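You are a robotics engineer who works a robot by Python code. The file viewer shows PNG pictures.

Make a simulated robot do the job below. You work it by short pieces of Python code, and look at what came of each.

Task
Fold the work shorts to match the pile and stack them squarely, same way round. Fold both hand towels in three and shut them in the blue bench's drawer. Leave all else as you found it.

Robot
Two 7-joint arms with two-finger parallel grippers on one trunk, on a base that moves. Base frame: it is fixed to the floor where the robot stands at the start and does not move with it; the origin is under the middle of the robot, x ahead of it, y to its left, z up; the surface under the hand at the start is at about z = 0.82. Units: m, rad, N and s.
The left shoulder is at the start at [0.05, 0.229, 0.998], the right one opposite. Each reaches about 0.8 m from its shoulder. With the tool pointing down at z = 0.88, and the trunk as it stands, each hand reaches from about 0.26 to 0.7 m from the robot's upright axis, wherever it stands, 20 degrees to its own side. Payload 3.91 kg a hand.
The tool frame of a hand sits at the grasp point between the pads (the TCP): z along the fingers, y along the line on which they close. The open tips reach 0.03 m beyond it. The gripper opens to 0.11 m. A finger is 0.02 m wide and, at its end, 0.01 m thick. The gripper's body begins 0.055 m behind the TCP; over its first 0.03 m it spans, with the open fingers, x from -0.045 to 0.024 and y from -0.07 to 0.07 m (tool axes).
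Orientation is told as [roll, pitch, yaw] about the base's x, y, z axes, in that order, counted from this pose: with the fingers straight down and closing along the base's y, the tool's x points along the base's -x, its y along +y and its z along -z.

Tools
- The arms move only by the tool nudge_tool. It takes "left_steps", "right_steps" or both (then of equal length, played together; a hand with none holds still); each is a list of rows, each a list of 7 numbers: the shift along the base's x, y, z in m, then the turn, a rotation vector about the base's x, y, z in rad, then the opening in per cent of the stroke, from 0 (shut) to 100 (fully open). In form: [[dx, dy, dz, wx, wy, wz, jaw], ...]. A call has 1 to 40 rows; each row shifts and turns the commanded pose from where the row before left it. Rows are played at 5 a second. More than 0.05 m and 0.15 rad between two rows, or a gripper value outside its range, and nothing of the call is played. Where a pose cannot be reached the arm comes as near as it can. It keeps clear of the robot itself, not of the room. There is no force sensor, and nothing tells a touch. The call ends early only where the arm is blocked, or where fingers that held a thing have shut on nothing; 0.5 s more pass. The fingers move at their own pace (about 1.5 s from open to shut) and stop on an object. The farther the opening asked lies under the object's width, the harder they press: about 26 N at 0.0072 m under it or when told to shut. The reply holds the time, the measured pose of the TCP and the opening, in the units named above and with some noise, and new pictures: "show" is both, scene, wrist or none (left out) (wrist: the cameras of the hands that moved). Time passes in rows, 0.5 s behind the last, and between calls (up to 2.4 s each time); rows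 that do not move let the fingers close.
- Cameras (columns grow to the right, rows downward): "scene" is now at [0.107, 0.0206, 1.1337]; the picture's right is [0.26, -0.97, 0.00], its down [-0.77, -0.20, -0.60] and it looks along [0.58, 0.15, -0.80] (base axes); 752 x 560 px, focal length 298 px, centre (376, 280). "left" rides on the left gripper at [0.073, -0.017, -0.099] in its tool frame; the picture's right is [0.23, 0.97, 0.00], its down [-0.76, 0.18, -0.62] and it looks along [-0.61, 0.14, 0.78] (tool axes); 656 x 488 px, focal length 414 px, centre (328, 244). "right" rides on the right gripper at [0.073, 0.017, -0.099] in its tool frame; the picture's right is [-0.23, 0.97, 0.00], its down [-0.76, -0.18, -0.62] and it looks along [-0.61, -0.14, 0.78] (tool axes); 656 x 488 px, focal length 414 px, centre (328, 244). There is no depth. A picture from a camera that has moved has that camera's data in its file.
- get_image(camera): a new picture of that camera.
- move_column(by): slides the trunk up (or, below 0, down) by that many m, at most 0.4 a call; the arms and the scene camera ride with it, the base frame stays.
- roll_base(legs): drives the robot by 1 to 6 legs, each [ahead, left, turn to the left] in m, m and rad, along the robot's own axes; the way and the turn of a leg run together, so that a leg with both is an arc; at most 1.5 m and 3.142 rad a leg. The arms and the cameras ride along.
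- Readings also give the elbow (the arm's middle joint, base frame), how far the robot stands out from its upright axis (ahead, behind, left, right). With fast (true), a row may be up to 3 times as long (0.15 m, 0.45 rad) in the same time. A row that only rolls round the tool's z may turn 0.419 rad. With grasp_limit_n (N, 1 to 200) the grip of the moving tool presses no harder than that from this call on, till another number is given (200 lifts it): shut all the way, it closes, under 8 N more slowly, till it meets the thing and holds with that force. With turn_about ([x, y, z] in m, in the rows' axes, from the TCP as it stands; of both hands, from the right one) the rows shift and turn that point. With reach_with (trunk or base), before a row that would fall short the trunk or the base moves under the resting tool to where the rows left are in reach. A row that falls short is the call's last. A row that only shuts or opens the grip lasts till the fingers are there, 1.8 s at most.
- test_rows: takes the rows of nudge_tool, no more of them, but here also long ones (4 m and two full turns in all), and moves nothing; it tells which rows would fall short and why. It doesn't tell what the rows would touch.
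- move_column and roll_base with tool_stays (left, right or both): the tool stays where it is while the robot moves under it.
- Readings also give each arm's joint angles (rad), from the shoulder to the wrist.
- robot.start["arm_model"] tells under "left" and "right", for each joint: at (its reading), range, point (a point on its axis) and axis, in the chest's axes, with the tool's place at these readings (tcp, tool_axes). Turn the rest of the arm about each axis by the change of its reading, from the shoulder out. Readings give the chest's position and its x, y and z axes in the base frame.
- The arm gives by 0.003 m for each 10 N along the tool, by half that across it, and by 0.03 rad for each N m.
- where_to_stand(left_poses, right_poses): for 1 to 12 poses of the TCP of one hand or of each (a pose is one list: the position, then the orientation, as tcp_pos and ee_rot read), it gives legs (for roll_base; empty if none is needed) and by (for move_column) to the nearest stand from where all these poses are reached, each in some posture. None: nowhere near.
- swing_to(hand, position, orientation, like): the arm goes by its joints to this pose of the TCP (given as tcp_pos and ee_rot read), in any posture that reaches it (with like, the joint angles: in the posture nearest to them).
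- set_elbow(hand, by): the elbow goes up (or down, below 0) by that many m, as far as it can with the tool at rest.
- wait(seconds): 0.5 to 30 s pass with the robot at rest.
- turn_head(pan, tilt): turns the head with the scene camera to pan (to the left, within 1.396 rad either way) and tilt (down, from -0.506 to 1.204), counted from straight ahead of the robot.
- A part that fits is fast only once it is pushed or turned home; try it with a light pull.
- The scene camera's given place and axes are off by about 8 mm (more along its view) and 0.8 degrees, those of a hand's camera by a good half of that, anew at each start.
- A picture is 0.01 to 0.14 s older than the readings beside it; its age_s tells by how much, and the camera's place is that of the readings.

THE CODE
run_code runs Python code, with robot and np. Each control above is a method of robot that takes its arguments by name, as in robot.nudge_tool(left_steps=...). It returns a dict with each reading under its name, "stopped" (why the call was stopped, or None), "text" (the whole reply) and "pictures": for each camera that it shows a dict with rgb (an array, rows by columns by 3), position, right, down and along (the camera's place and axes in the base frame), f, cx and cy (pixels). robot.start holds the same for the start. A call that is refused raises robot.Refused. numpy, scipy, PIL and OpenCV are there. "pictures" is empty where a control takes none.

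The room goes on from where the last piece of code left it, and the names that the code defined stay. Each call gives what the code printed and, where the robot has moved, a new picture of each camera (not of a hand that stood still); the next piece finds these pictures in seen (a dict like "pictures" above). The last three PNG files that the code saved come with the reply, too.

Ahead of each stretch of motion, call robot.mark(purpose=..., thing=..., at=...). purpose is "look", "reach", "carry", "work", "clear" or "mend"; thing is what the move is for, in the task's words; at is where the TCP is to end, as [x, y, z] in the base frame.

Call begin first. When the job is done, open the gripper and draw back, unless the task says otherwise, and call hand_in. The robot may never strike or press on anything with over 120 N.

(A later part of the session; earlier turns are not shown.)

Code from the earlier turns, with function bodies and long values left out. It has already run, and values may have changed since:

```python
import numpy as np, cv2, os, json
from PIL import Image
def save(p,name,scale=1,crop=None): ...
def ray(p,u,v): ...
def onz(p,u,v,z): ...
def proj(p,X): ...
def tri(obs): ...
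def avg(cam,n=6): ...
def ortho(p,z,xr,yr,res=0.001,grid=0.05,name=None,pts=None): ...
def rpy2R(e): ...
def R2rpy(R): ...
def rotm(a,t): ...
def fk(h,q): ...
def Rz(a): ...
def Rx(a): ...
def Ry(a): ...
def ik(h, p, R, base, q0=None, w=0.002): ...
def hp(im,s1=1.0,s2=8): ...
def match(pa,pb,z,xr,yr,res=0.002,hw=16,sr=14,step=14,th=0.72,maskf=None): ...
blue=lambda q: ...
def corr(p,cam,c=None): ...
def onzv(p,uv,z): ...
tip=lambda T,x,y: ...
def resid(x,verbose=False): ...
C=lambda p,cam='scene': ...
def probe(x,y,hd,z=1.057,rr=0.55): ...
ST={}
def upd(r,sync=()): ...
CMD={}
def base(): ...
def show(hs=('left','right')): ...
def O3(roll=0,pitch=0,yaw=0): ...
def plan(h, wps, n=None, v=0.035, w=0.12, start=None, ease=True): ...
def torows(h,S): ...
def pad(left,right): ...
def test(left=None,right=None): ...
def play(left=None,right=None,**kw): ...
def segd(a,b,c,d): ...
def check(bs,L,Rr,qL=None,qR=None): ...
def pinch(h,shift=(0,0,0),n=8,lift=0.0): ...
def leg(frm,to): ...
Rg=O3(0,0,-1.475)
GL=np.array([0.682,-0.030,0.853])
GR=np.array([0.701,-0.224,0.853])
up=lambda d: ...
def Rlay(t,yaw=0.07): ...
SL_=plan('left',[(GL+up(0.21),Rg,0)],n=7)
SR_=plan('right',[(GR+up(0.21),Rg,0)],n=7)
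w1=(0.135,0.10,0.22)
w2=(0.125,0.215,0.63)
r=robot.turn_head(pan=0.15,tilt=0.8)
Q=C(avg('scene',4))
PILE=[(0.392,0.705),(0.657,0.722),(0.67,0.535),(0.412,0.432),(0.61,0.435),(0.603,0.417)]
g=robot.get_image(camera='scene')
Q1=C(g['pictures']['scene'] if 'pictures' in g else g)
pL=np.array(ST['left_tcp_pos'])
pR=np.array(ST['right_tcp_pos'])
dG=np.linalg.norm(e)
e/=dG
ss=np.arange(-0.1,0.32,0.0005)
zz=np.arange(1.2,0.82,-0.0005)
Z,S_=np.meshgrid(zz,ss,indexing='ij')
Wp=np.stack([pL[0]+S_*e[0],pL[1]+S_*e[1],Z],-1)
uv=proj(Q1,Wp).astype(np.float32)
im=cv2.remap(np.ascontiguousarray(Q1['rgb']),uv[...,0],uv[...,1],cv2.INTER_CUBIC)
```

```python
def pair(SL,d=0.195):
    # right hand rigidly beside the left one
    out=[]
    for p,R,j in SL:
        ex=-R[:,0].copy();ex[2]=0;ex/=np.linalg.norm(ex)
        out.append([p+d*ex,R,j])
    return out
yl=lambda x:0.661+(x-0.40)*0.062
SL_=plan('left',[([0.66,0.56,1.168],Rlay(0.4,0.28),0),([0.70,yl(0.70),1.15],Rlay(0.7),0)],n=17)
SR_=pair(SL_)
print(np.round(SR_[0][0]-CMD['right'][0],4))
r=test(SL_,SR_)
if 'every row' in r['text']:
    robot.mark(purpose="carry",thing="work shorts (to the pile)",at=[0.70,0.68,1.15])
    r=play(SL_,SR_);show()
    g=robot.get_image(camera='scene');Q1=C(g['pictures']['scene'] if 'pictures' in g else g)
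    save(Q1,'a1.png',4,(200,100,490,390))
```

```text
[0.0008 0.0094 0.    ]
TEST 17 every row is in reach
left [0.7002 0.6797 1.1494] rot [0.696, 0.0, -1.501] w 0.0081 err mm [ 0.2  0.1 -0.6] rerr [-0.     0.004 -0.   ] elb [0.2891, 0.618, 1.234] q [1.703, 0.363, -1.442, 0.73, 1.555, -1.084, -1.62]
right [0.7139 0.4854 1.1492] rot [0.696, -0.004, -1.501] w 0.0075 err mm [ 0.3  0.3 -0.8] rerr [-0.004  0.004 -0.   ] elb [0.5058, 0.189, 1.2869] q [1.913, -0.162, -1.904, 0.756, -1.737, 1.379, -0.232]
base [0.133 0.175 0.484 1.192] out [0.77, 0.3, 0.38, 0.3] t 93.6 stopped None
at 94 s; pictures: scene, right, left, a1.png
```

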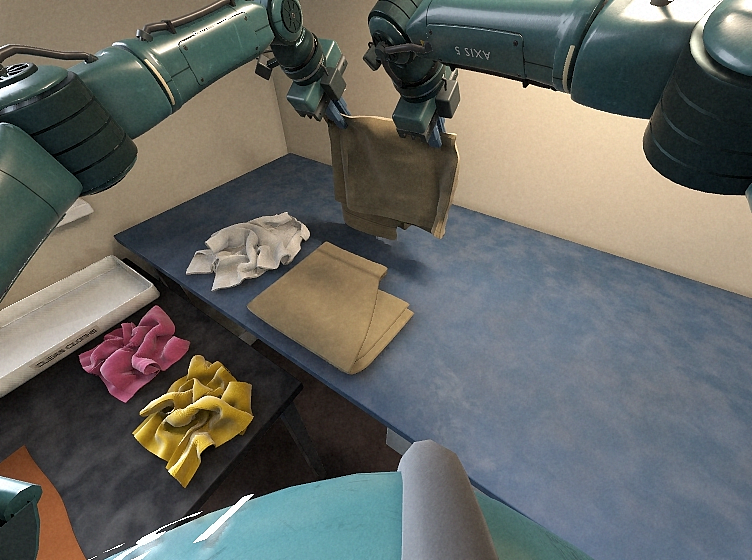

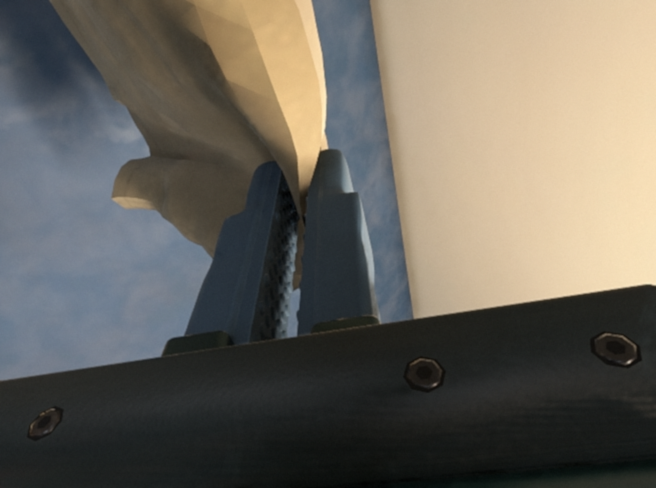

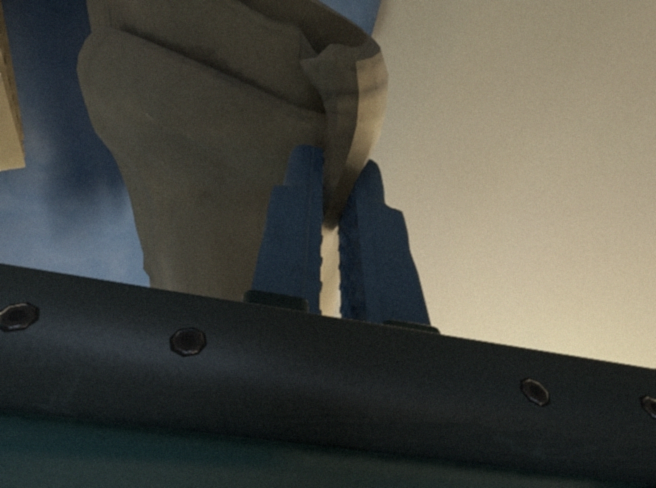

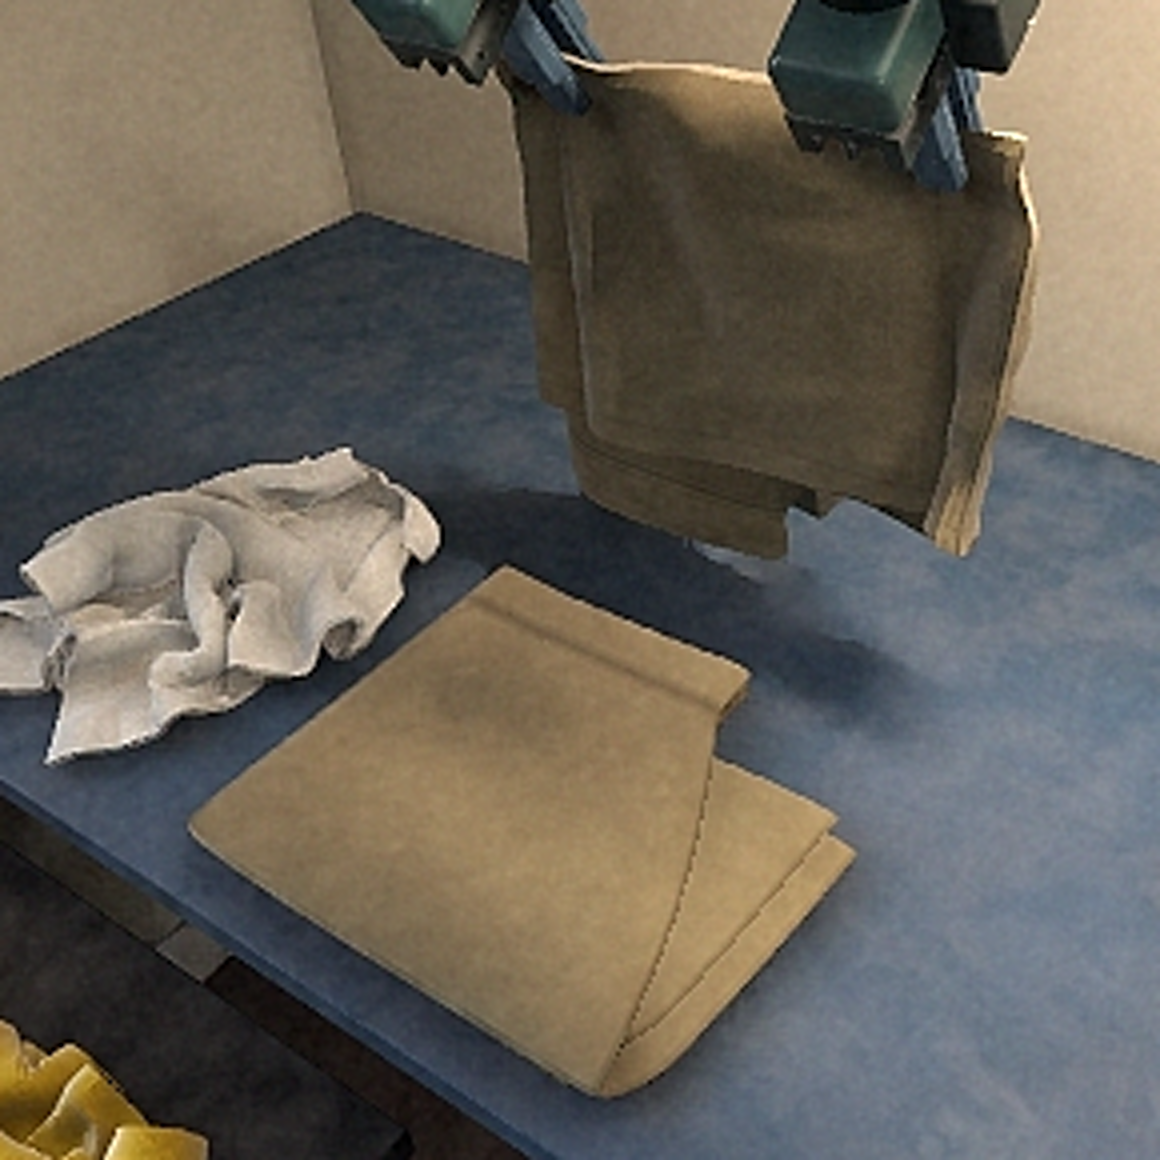

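```python
SL_=plan('left',[([0.635,yl(0.635),1.098],Rlay(0.72),0),([0.545,yl(0.545),1.028],Rlay(0.75),0)],n=12)
SR_=pair(SL_)
r=test(SL_,SR_)
if 'every row' in r['text']:
    robot.mark(purpose="carry",thing="work shorts (lay them on the pile)",at=[0.402,0.661,0.886])
    r=play(SL_,SR_);show()
    Q1=C(avg('scene',2))
    save(Q1,'a1.png',4,(200,130,490,390))
```

```text
TEST 12 every row is in reach
left [0.5452 0.6698 1.0275] rot [0.745, 0.0, -1.497] w 0.0081 err mm [ 0.2 -0.2 -0.5] rerr [-0.     0.005  0.004] elb [0.12, 0.7079, 1.184] q [1.534, 0.995, -1.597, 1.7, 1.267, -0.813, -1.157]
right [0.5585 0.475  1.028 ] rot [0.75, -0.001, -1.499] w 0.0075 err mm [-0.1 -0.5  0. ] rerr [-0.001 -0.     0.002] elb [0.5019, 0.1969, 1.28] q [1.897, -0.194, -2.016, 1.393, -1.857, 1.438, 0.464]
base [0.133 0.175 0.484 1.192] out [0.63, 0.3, 0.54, 0.3] t 97.7 stopped None
at 98 s; pictures: scene, right, left, a1.png
```

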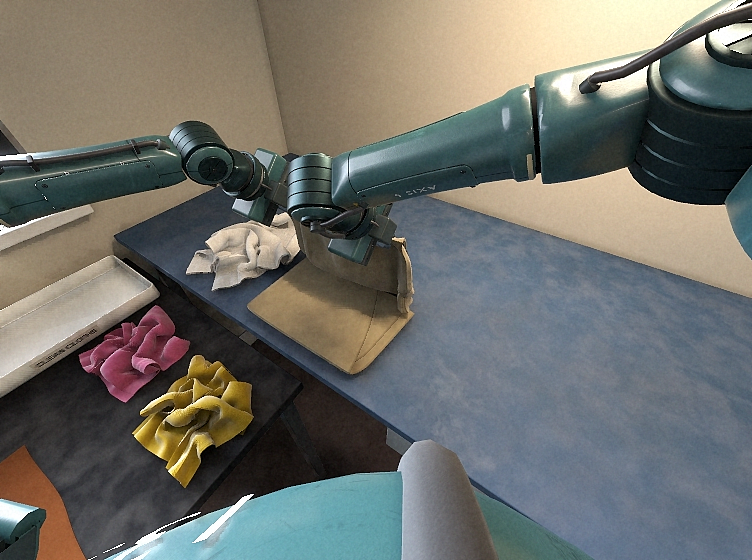

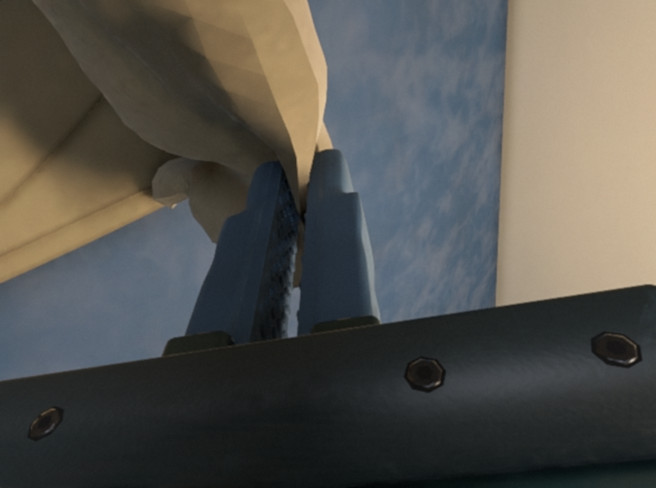

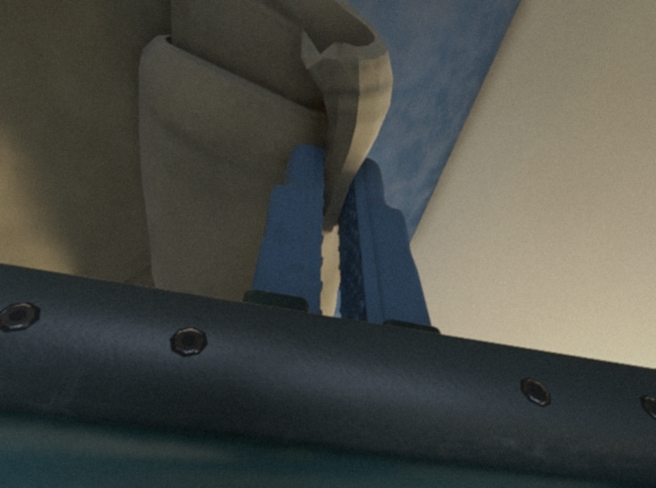

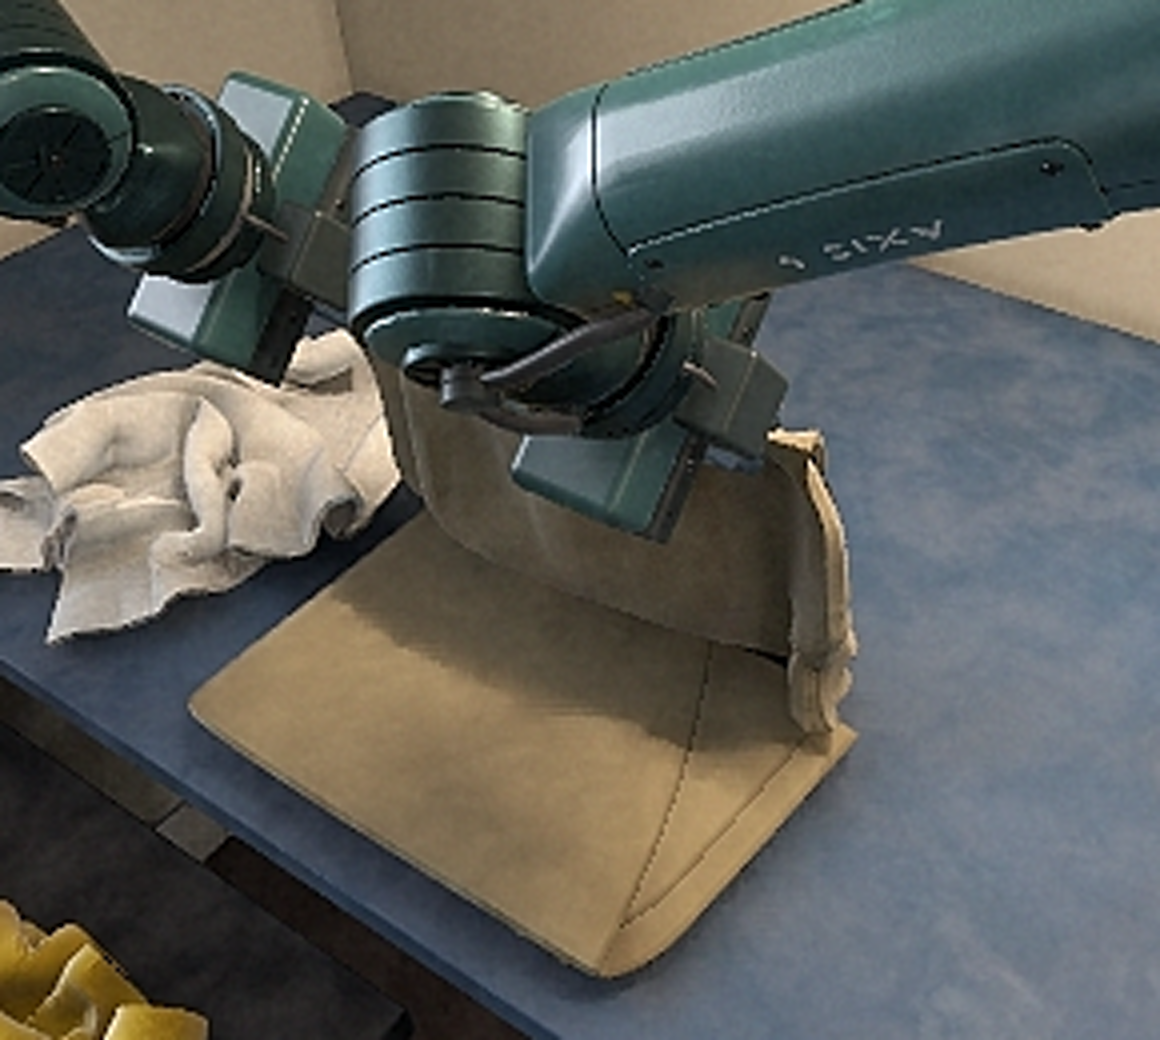

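```python
SL_=plan('left',[([0.475,yl(0.475),0.985],Rlay(0.75),0),([0.425,yl(0.425),0.935],Rlay(0.72),0),([0.402,yl(0.402),0.892],Rlay(0.7),0)],n=14)
SR_=pair(SL_)
r=test(SL_,SR_)
if 'every row' in r['text']:
    r=play(SL_,SR_);show()
    Q1=C(avg('scene',3))
    save(Q1,'a1.png',4,(200,170,490,430))
    ortho(Q1,0.86,(0.3,0.8),(0.3,0.85),res=0.0006,name='a2.png',pts=PILE)
```

```text
TEST 14 every row is in reach
left [0.4022 0.6608 0.8918] rot [0.701, -0.003, -1.506] w 0.0083 err mm [ 0.2 -0.3 -0.2] rerr [-0.003 -0.001 -0.005] elb [0.0099, 0.7041, 1.1589] q [1.276, 1.337, -1.765, 2.007, 0.883, -0.531, -0.967]
right [0.4147 0.4662 0.8922] rot [0.703, 0.0, -1.499] w 0.0075 err mm [-0.9 -0.4  0.2] rerr [ 0.    -0.003  0.002] elb [0.4661, 0.2438, 1.1579] q [1.489, -0.396, -2.011, 1.429, -2.117, 1.641, 0.782]
base [0.133 0.175 0.484 1.189] out [0.49, 0.3, 0.59, 0.3] t 101.1 stopped None
at 101 s; pictures: scene, right, left, a1.png, a2.png
```

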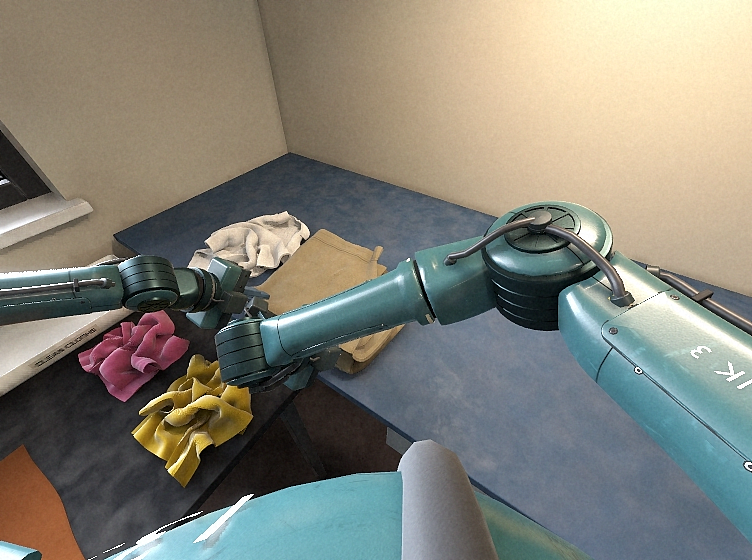

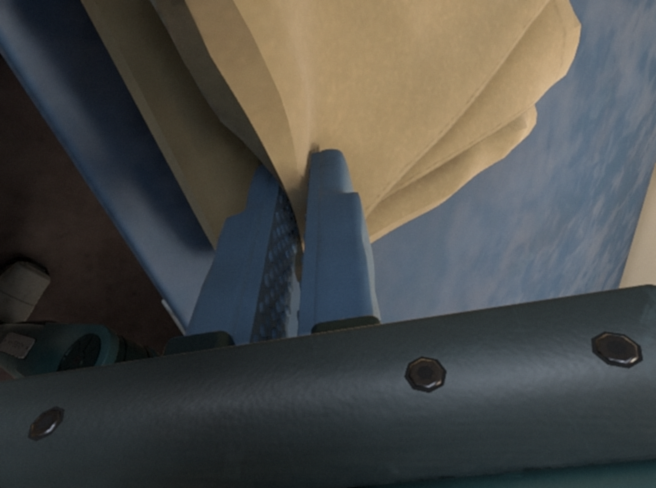

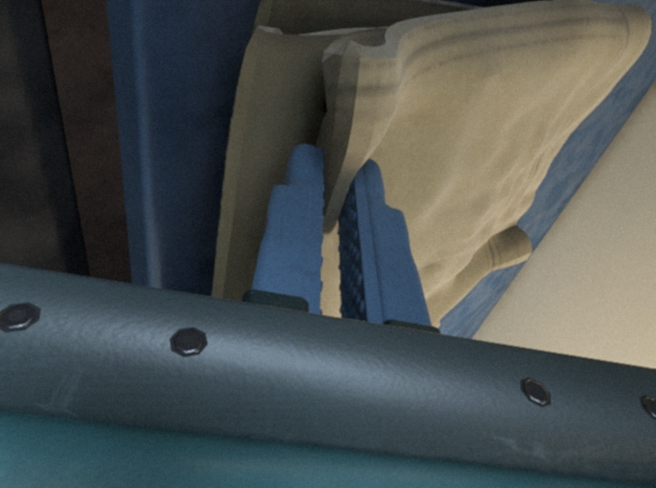

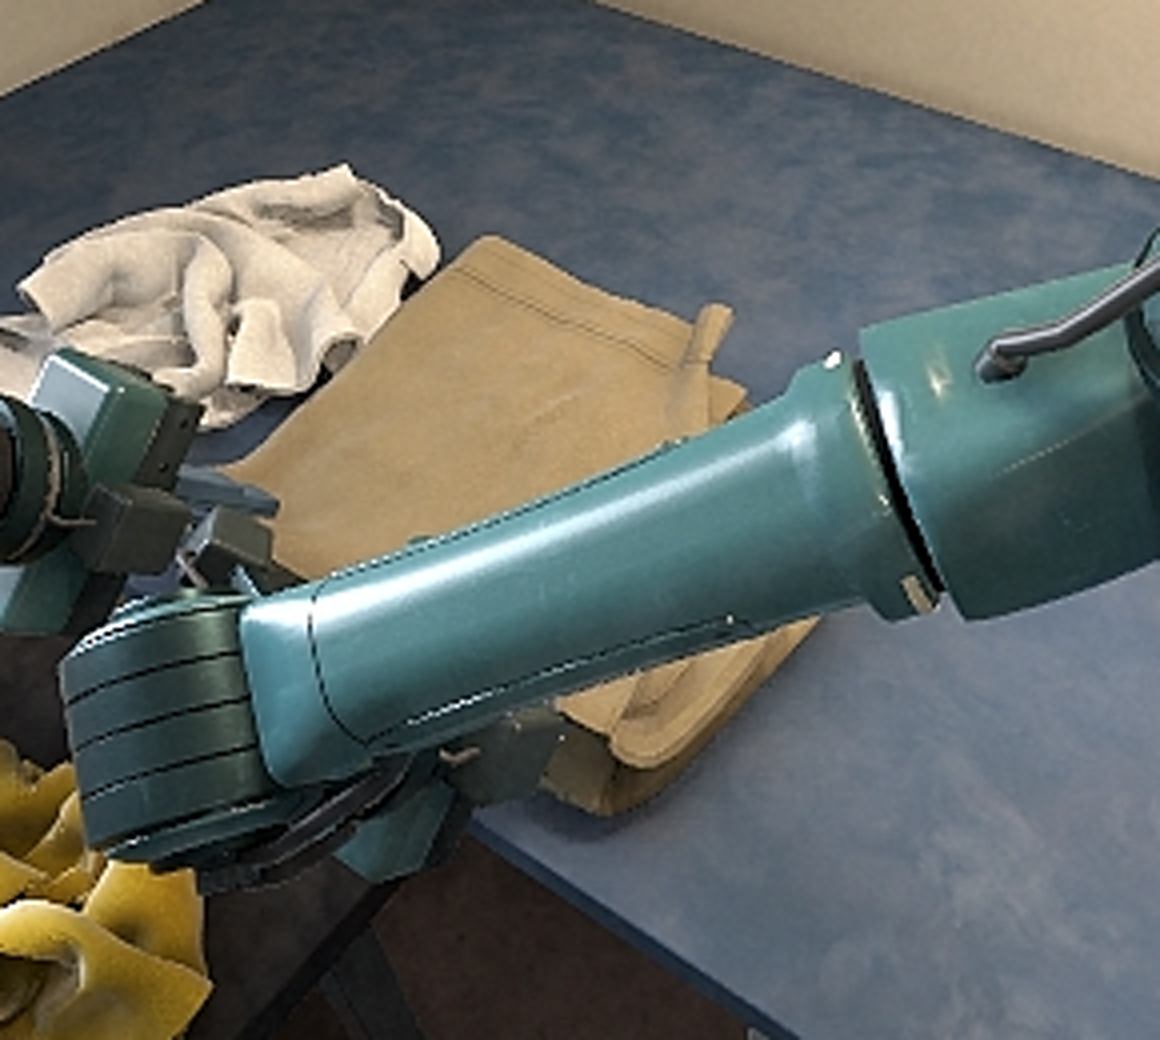

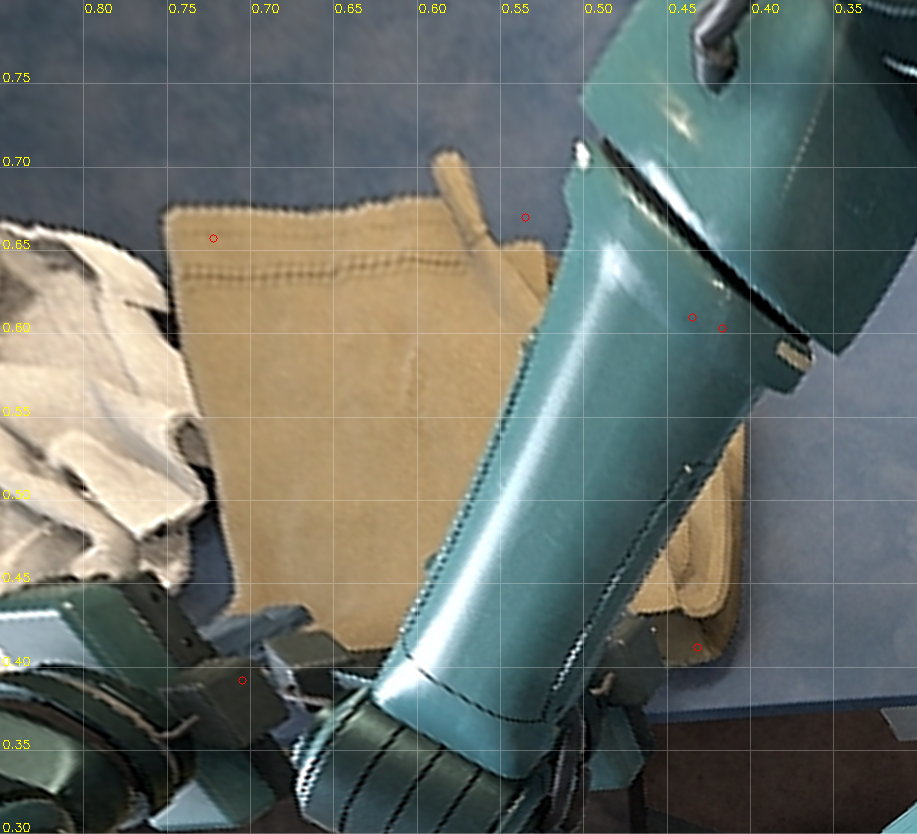

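```python
WL=C(avg('left',3),'left');W=C(avg('right',3),'right')
print('far-left',tri([(Q1,200+490/4,170+240/4),(WL,645,18)]))
print('waist tip',tri([(Q1,200+715/4,170+306/4),(WL,526,238)]))
print('pile NL from wrist',onz(WL,258,27,0.848),'pile front',onz(WL,225,200,0.842),onz(W,130,90,0.842))
print('fold left tip',onz(WL,325,50,0.875),onz(WL,325,50,0.885))
a=ortho(WL,0.848,(0.33,0.55),(0.55,0.76),res=0.0004,grid=0.02,pts=PILE);b=ortho(W,0.848,(0.33,0.55),(0.35,0.56),res=0.0004,grid=0.02,pts=PILE)
Image.fromarray(np.hstack([a,b])).save('a1.png')
```

```text
far-left (array([0.66743032, 0.74175819, 0.86362885]), [array([-0.3, -0.7]), array([-3.9,  1.1])])
waist tip (array([0.68656033, 0.57160361, 0.87873329]), [array([-0.1, -0.4]), array([-1.4,  0. ])])
pile NL from wrist [0.39775704 0.70003646 0.848     ] pile front [0.40084622 0.6380245  0.842     ] [0.39935808 0.50570251 0.842     ]
fold left tip [0.39870919 0.70342989 0.875     ] [0.38906499 0.70608178 0.885     ]
at 101 s; pictures: a1.png
```

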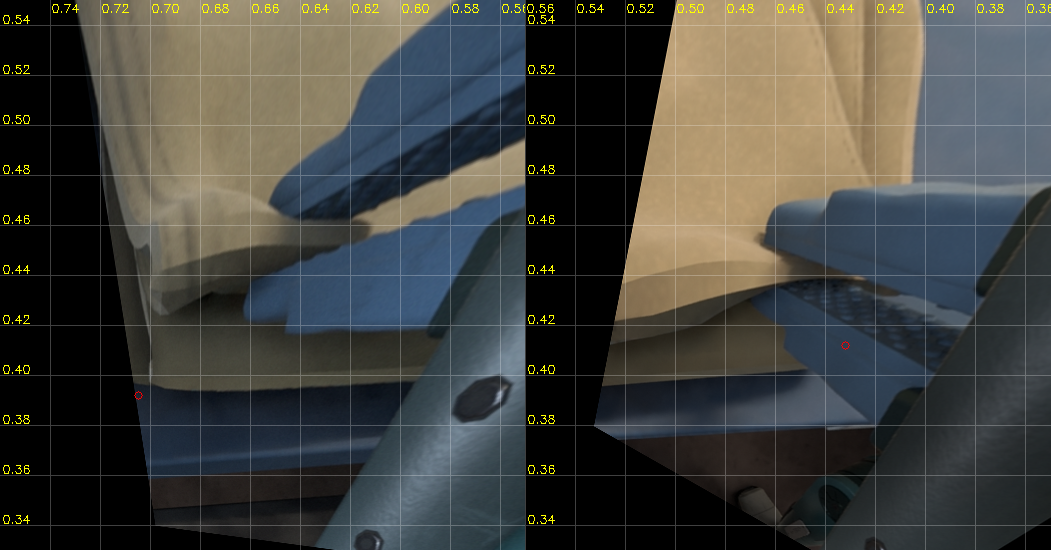

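```python
robot.mark(purpose="clear",thing="work shorts",at=[0.36,0.655,0.96])
def rel(h,p,yaw):
    R=Rlay(0.7,yaw);a=R[:,2];n=Rz(yaw)@np.array([np.cos(0.7),0,np.sin(0.7)]);p=np.array(p)
    S=plan(h,[(p,R,0)],n=3)
    S+=[[p+n*0.003,R,13],[p+n*0.006,R,20],[p+n*0.007,R,22],[p+n*0.007,R,22]]
    S+=plan(h,[(p+n*0.005-a*0.035,Rlay(0.62,yaw),22),(p+np.array([-0.025,0,0.09]),Rlay(0.4,yaw),22)],n=7,start=S[-1])
    return S
SL_=rel('left',[0.396,0.657,0.887],0.04);SR_=rel('right',[0.405,0.462,0.884],0.04)
r=test(SL_,SR_)
if 'every row' in r['text']:
    r=play(SL_,SR_);show()
    Q1=C(avg('scene',3))
    save(Q1,'a1.png',4,(200,170,490,430))
```

```text
TEST 14 every row is in reach
left [0.3709 0.6572 0.9771] rot [0.398, 0.0, -1.532] w 0.0255 err mm [-0.1  0.2  0.1] rerr [-0.     0.002 -0.001] elb [0.003, 0.7041, 1.1851] q [1.504, 1.374, -1.632, 2.086, 1.379, -1.086, -1.264]
right [0.3792 0.4618 0.9741] rot [0.4, -0.005, -1.529] w 0.0247 err mm [-0.8 -0.2  0.1] rerr [-0.005 -0.     0.002] elb [0.4909, 0.226, 1.1829] q [1.55, -0.291, -1.688, 1.534, -1.89, 1.719, 0.689]
base [0.133 0.175 0.484 1.191] out [0.47, 0.3, 0.59, 0.3] t 104.5 stopped None
at 104 s; pictures: scene, right, left, a1.png
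```

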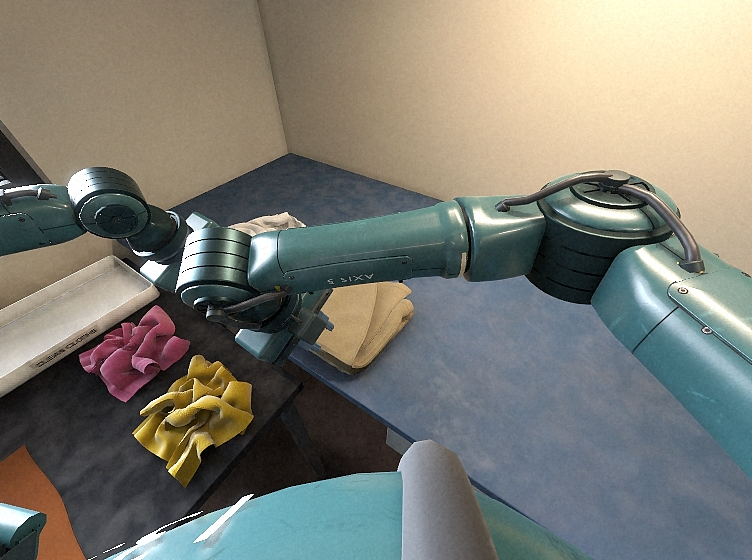

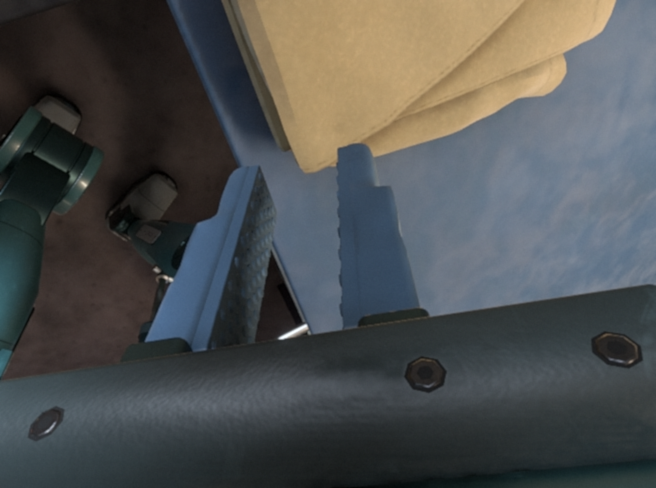

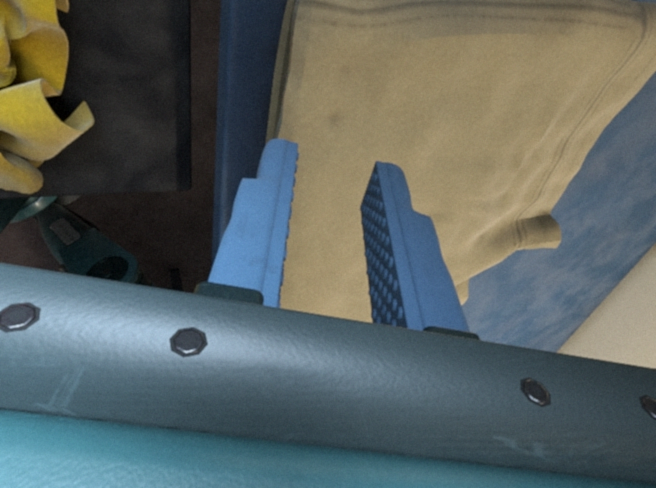

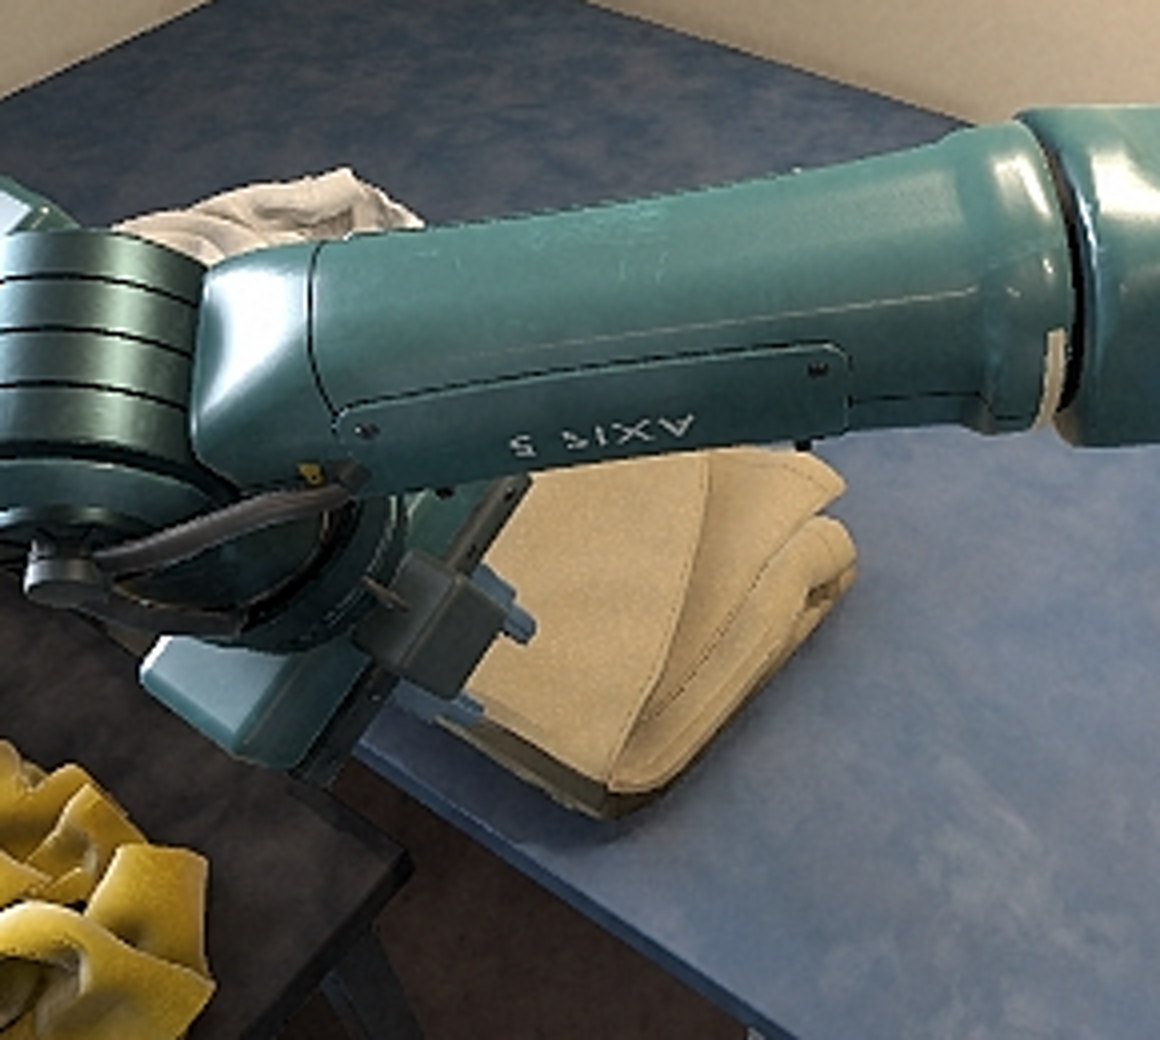

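```python
Wb=C(avg('right',3),'right');WLb=C(avg('left',3),'left')
save(Wb,'a2.png',3,(0,60,330,400))
robot.mark(purpose="reach",thing="work shorts (rolled waistband corner)",at=[0.645,0.615,0.925])
SR_=plan('right',[([0.52,0.54,0.975],Rlay(0.4,0.06),10),([0.635,0.615,0.93],Rlay(0.35,0.08),0)],n=13)
SL_=plan('left',[([0.33,0.68,1.03],Rlay(0.15,0.6),45),([0.30,0.66,1.07],O3(0,0,-0.2),50)],n=13)
r=test(SL_,SR_)
if 'every row' in r['text']:
    r=play(SL_,SR_);show()
    Q1=C(avg('scene',3));W=C(avg('right',3),'right')
    save(Q1,'a1.png',4,(200,170,490,430))
```

```text
TEST 13 right hand would fall short: row 8, 9, 10, 11, 12, 13 (row 8: joint 2 at its end (1 is at the shoulder); short by 0.009 m and 0.0 rad; no clear posture reaches the last pose from here; it does with the base 0.2 m ahead and 0.0 to the left; with reach_with the robot looks for a place from which the rows are in reach)
at 104 s; pictures: scene, a2.png
```

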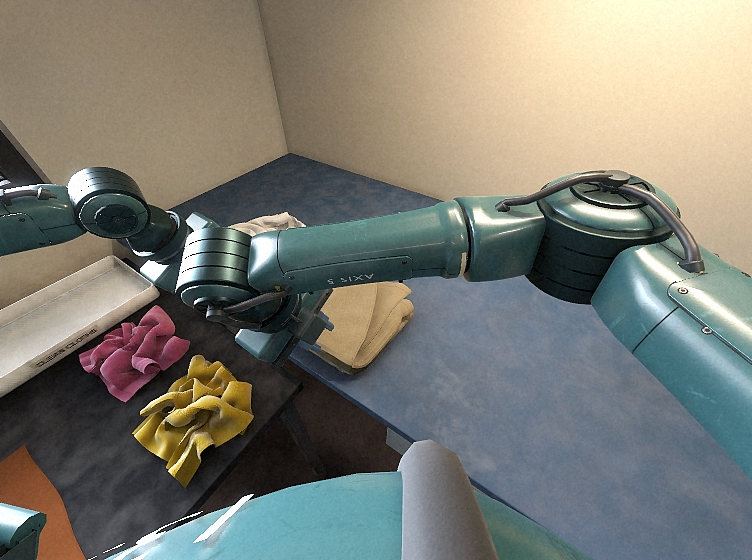

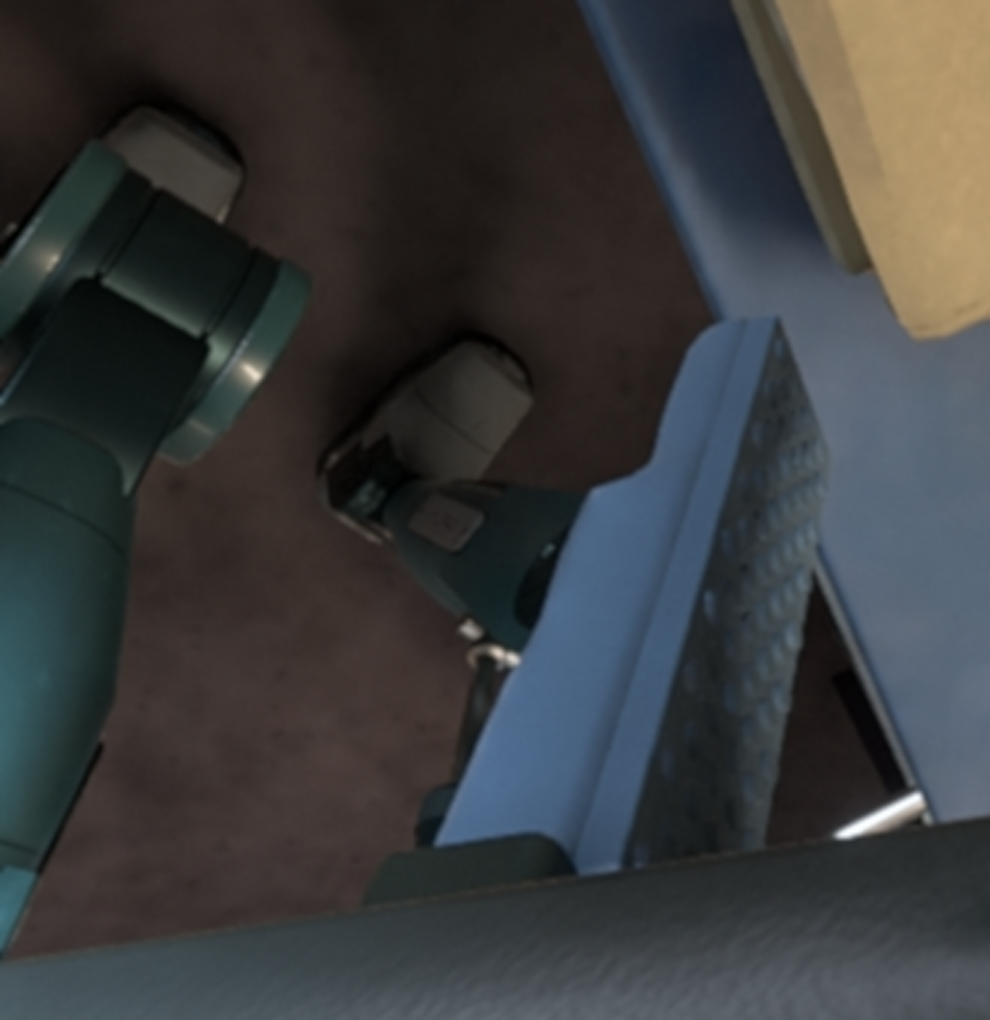

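```python
robot.mark(purpose="reach",thing="work shorts (rolled waistband corner)",at=[0.632,0.62,0.925])
SL_=plan('left',[([0.51,0.645,0.975],Rlay(0.5,0.06),10),([0.632,0.62,0.925],Rlay(0.55,0.08),0)],n=14)
SR_=plan('right',[([0.50,0.30,1.04],Rlay(0.15,0.6),45),([0.60,0.15,1.08],O3(0,0,0.0),50)],n=14)
r=test(SL_,SR_)
if 'every row' in r['text']:
    r=play(SL_,SR_);show()
    Q1=C(avg('scene',3));WL=C(avg('left',3),'left')
    save(Q1,'a1.png',4,(200,170,490,430))
    ortho(Q1,0.865,(0.3,0.8),(0.3,0.85),res=0.0006,name='a2.png',pts=PILE)
```

```text
TEST 14 every row is in reach
Traceback (most recent call last):
  File "code43", line 7, in <module>
    r=play(SL_,SR_);show()
  File "code13", line 48, in play
    a=np.array(torows(h,S));assert np.linalg.norm(a[:,:3],axis=1).max()<=0.05 and np.linalg.norm(a[:,3:6],axis=1).max()<=0.15,(h,np.linalg.norm(a[:,:3],axis=1).max(),np.linalg.norm(a[:,3:6],axis=1).max())
                                   ^^^^^^^^^^^^^^^^^^^^^^^^^^^^^^^^^^^^^^^^^^^^^^^^^^^^^^^^^^^^^^^^^^^^^^^^^^^^^^^^^^^^^^^^^^
AssertionError: ('right', np.float64(0.037295555966925395), np.float64(0.15154948668026244))
at 104 s; pictures: scene
```

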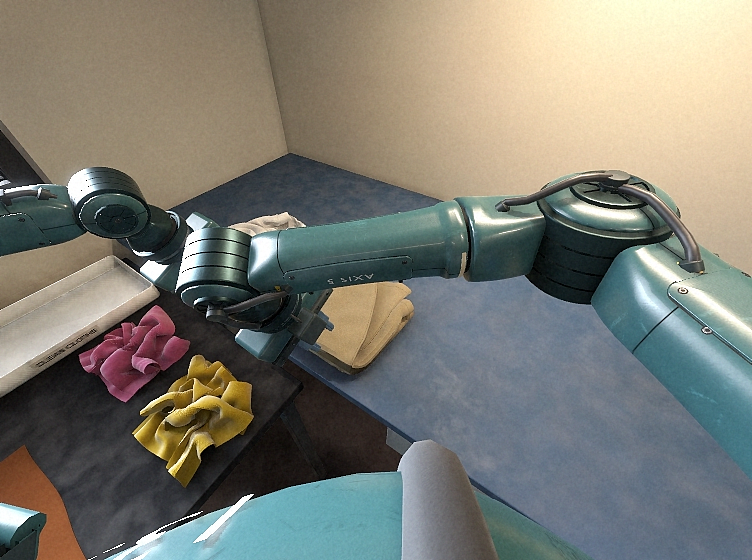

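```python
SL_=plan('left',[([0.51,0.645,0.975],Rlay(0.5,0.06),10),([0.632,0.62,0.925],Rlay(0.55,0.08),0)],n=16)
SR_=plan('right',[([0.50,0.30,1.04],Rlay(0.15,0.6),45),([0.60,0.15,1.08],O3(0,0,0.0),50)],n=16)
r=play(SL_,SR_);show()
Q1=C(avg('scene',3));WL=C(avg('left',3),'left')
save(Q1,'a1.png',4,(200,170,490,430))
ortho(Q1,0.865,(0.3,0.8),(0.3,0.85),res=0.0006,name='a2.png',pts=PILE)
```

```text
left [0.6315 0.62   0.9247] rot [0.55, -0.004, -1.489] w 0.0 err mm [-0.5  0.  -0.3] rerr [-0.004 -0.     0.002] elb [0.2408, 0.657, 1.1451] q [1.401, 0.56, -1.632, 1.248, 1.279, -0.862, -1.18]
right [0.5994 0.1494 1.0799] rot [0.002, 0.001, 0.002] w 0.0554 err mm [-0.6 -0.6 -0.1] rerr [0.002 0.001 0.002] elb [0.5611, -0.142, 1.2079] q [1.635, 1.004, -1.386, 2.011, -1.433, 1.77, -1.635]
base [0.133 0.175 0.484 1.192] out [0.67, 0.3, 0.44, 0.54] t 108.3 stopped None
at 108 s; pictures: scene, right, left, a1.png, a2.png
```

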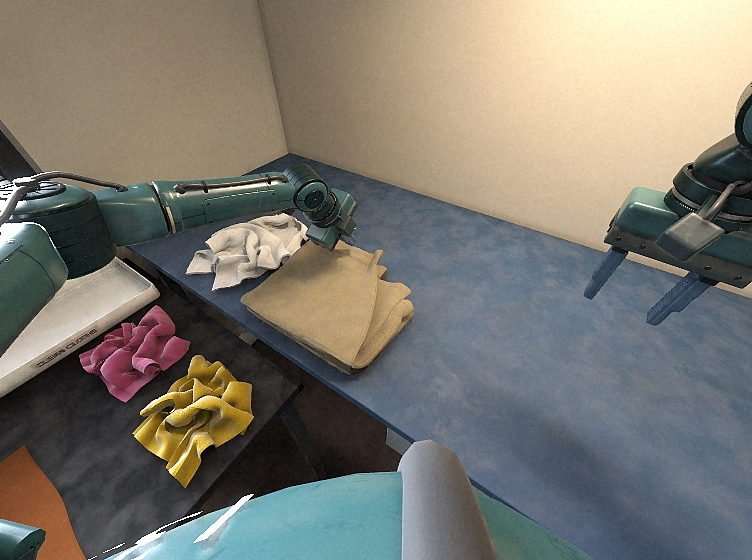

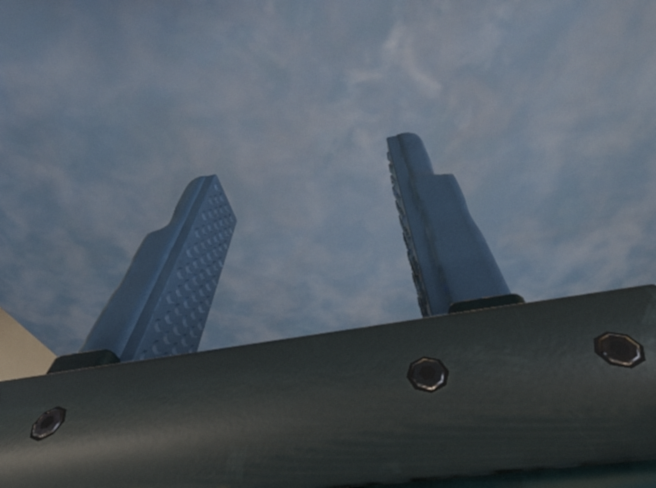

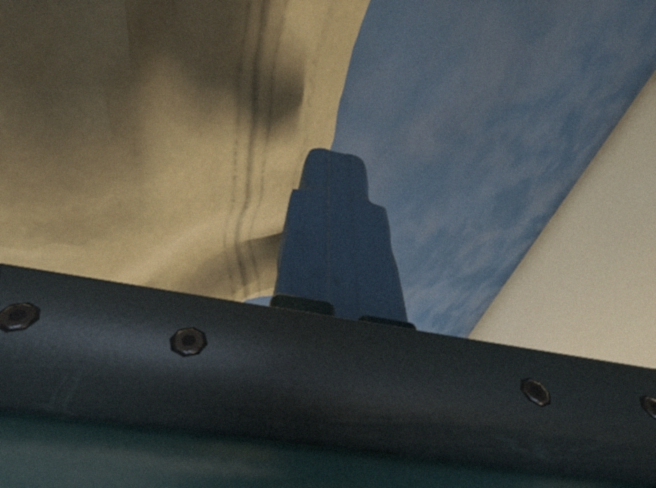

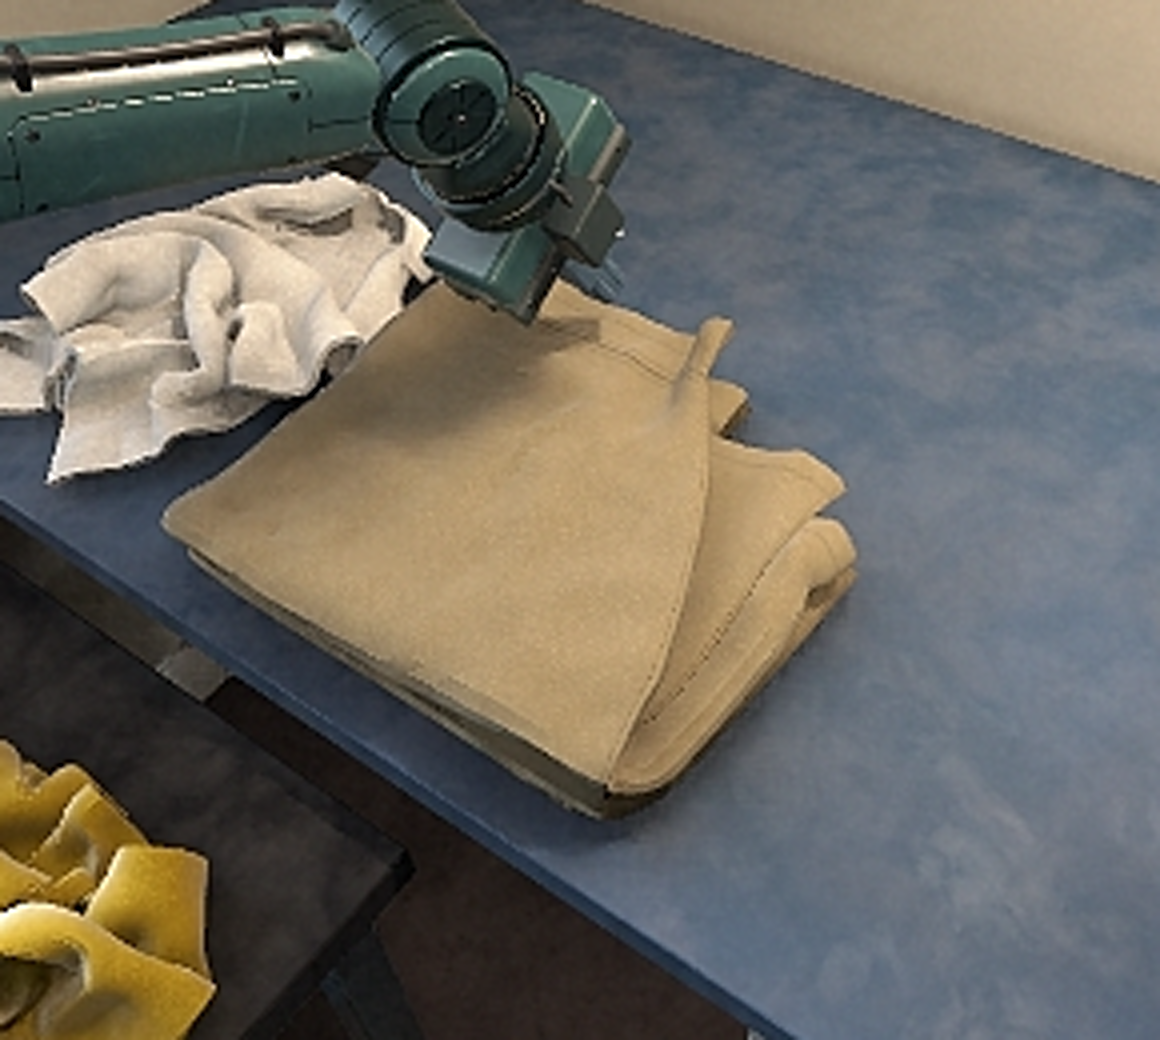

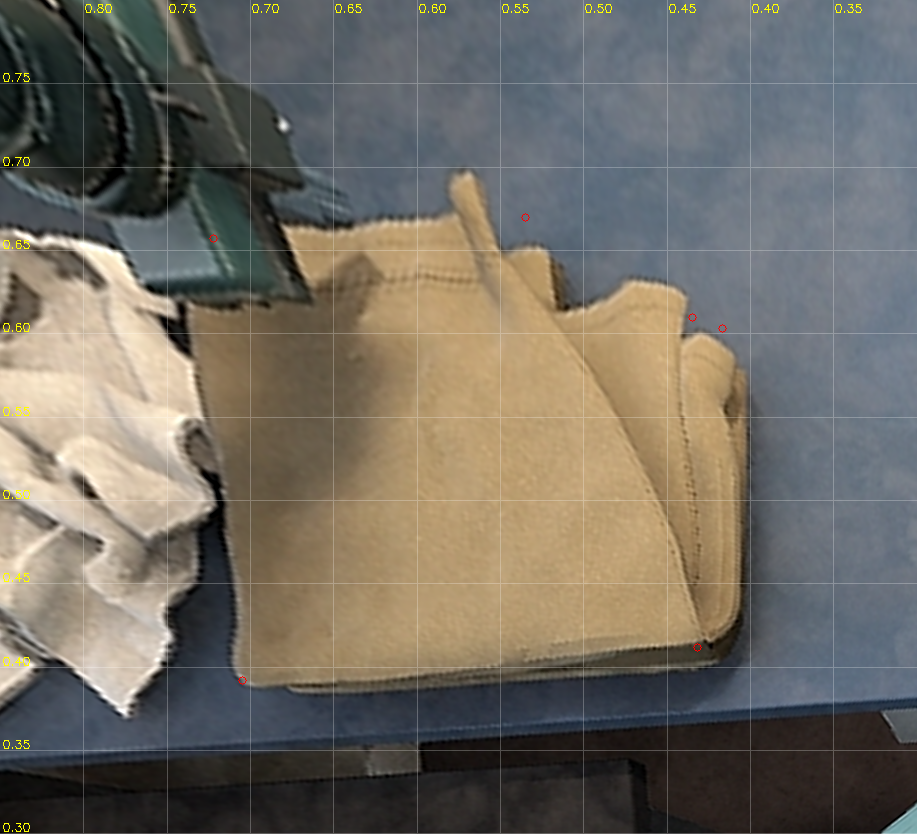

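```python
print('curl base',tri([(Q1,368,265),(WL,236,245),(WLb,514,219)]))
print('curl tip',tri([(Q1,200+715/4,170+320/4),(WLb,556,222)]))
print('seam top',tri([(Q1,200+708/4,170+380/4),(WL,243,300),(WLb,520,249)]))
for z in (0.855,0.86,0.865,0.87):
    print(z,np.round(onz(WL,350,70,z),4),np.round(onz(WL,244,100,z),4),np.round(onz(Q1,200+640/4,170+317/4,z),4),np.round(onz(Q1,200+630/4,170+356/4,z),4))
save(WLb,'a1.png',4,(420,120,656,330))
```

```text
curl base (array([0.63711912, 0.56425506, 0.86238057]), [array([ 0.4, -0.6]), array([-3.9, -4.6]), array([0.1, 1.7])])
curl tip (array([0.68281394, 0.56876401, 0.87218279]), [array([-0. ,  0.4]), array([1.1, 0.2])])
seam top (array([0.64057597, 0.54172215, 0.87712475]), [array([ 0.1, -2.2]), array([-0.5, -3.9]), array([-5.6,  1.1])])
0.855 [0.6775 0.6443 0.855 ] [0.6333 0.6271 0.855 ] [0.6747 0.6207 0.855 ] [0.6427 0.6021 0.855 ]
0.86 [0.6734 0.6456 0.86  ] [0.6307 0.6291 0.86  ] [0.6701 0.6166 0.86  ] [0.6384 0.5982 0.86  ]
0.865 [0.6693 0.647  0.865 ] [0.6282 0.631  0.865 ] [0.6655 0.6126 0.865 ] [0.6341 0.5944 0.865 ]
0.87 [0.6652 0.6483 0.87  ] [0.6257 0.633  0.87  ] [0.6609 0.6086 0.87  ] [0.6298 0.5906 0.87  ]
at 108 s; pictures: a1.png
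```

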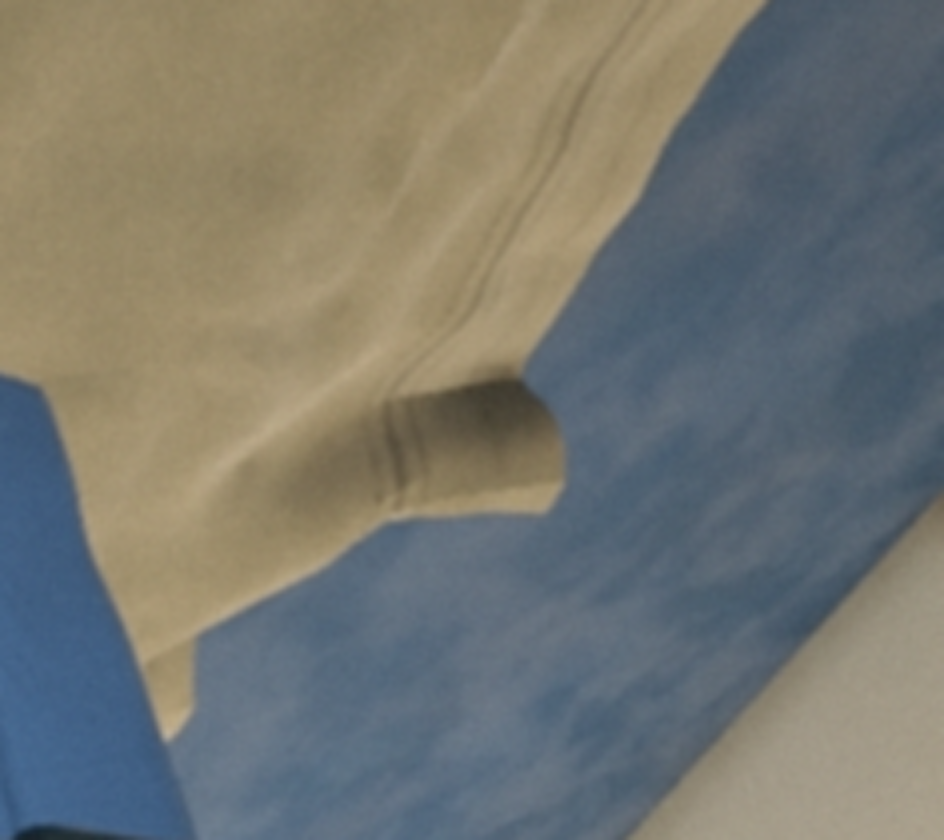

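```python
robot.mark(purpose="work",thing="work shorts (smooth the waistband corner)",at=[0.645,0.515,0.893])
R_=CMD['left'][1]
SL_=plan('left',[([0.638,0.602,0.895],R_,0),([0.641,0.565,0.891],R_,0),([0.644,0.525,0.889],R_,0),([0.638,0.505,0.91],R_,0),([0.56,0.54,1.0],R_,20)],n=18)
r=test(SL_)
if 'every row' in r['text']:
    r=play(SL_);show(['left'])
    Q1=C(avg('scene',3));WL=C(avg('left',3),'left')
    save(Q1,'a1.png',4,(200,170,490,430))
```

```text
TEST 18 every row is in reach
left [0.5596 0.5404 1.    ] rot [0.552, -0.003, -1.494] w 0.0224 err mm [-0.4  0.4  0. ] rerr [-0.003 -0.002 -0.003] elb [0.2011, 0.6831, 1.1839] q [1.543, 0.723, -1.63, 1.792, 1.159, -1.08, -0.796]
base [0.133 0.175 0.484 1.192] out [0.58, 0.3, 0.48, 0.54] t 112.2 stopped None
at 112 s; pictures: scene, left, a1.png
```

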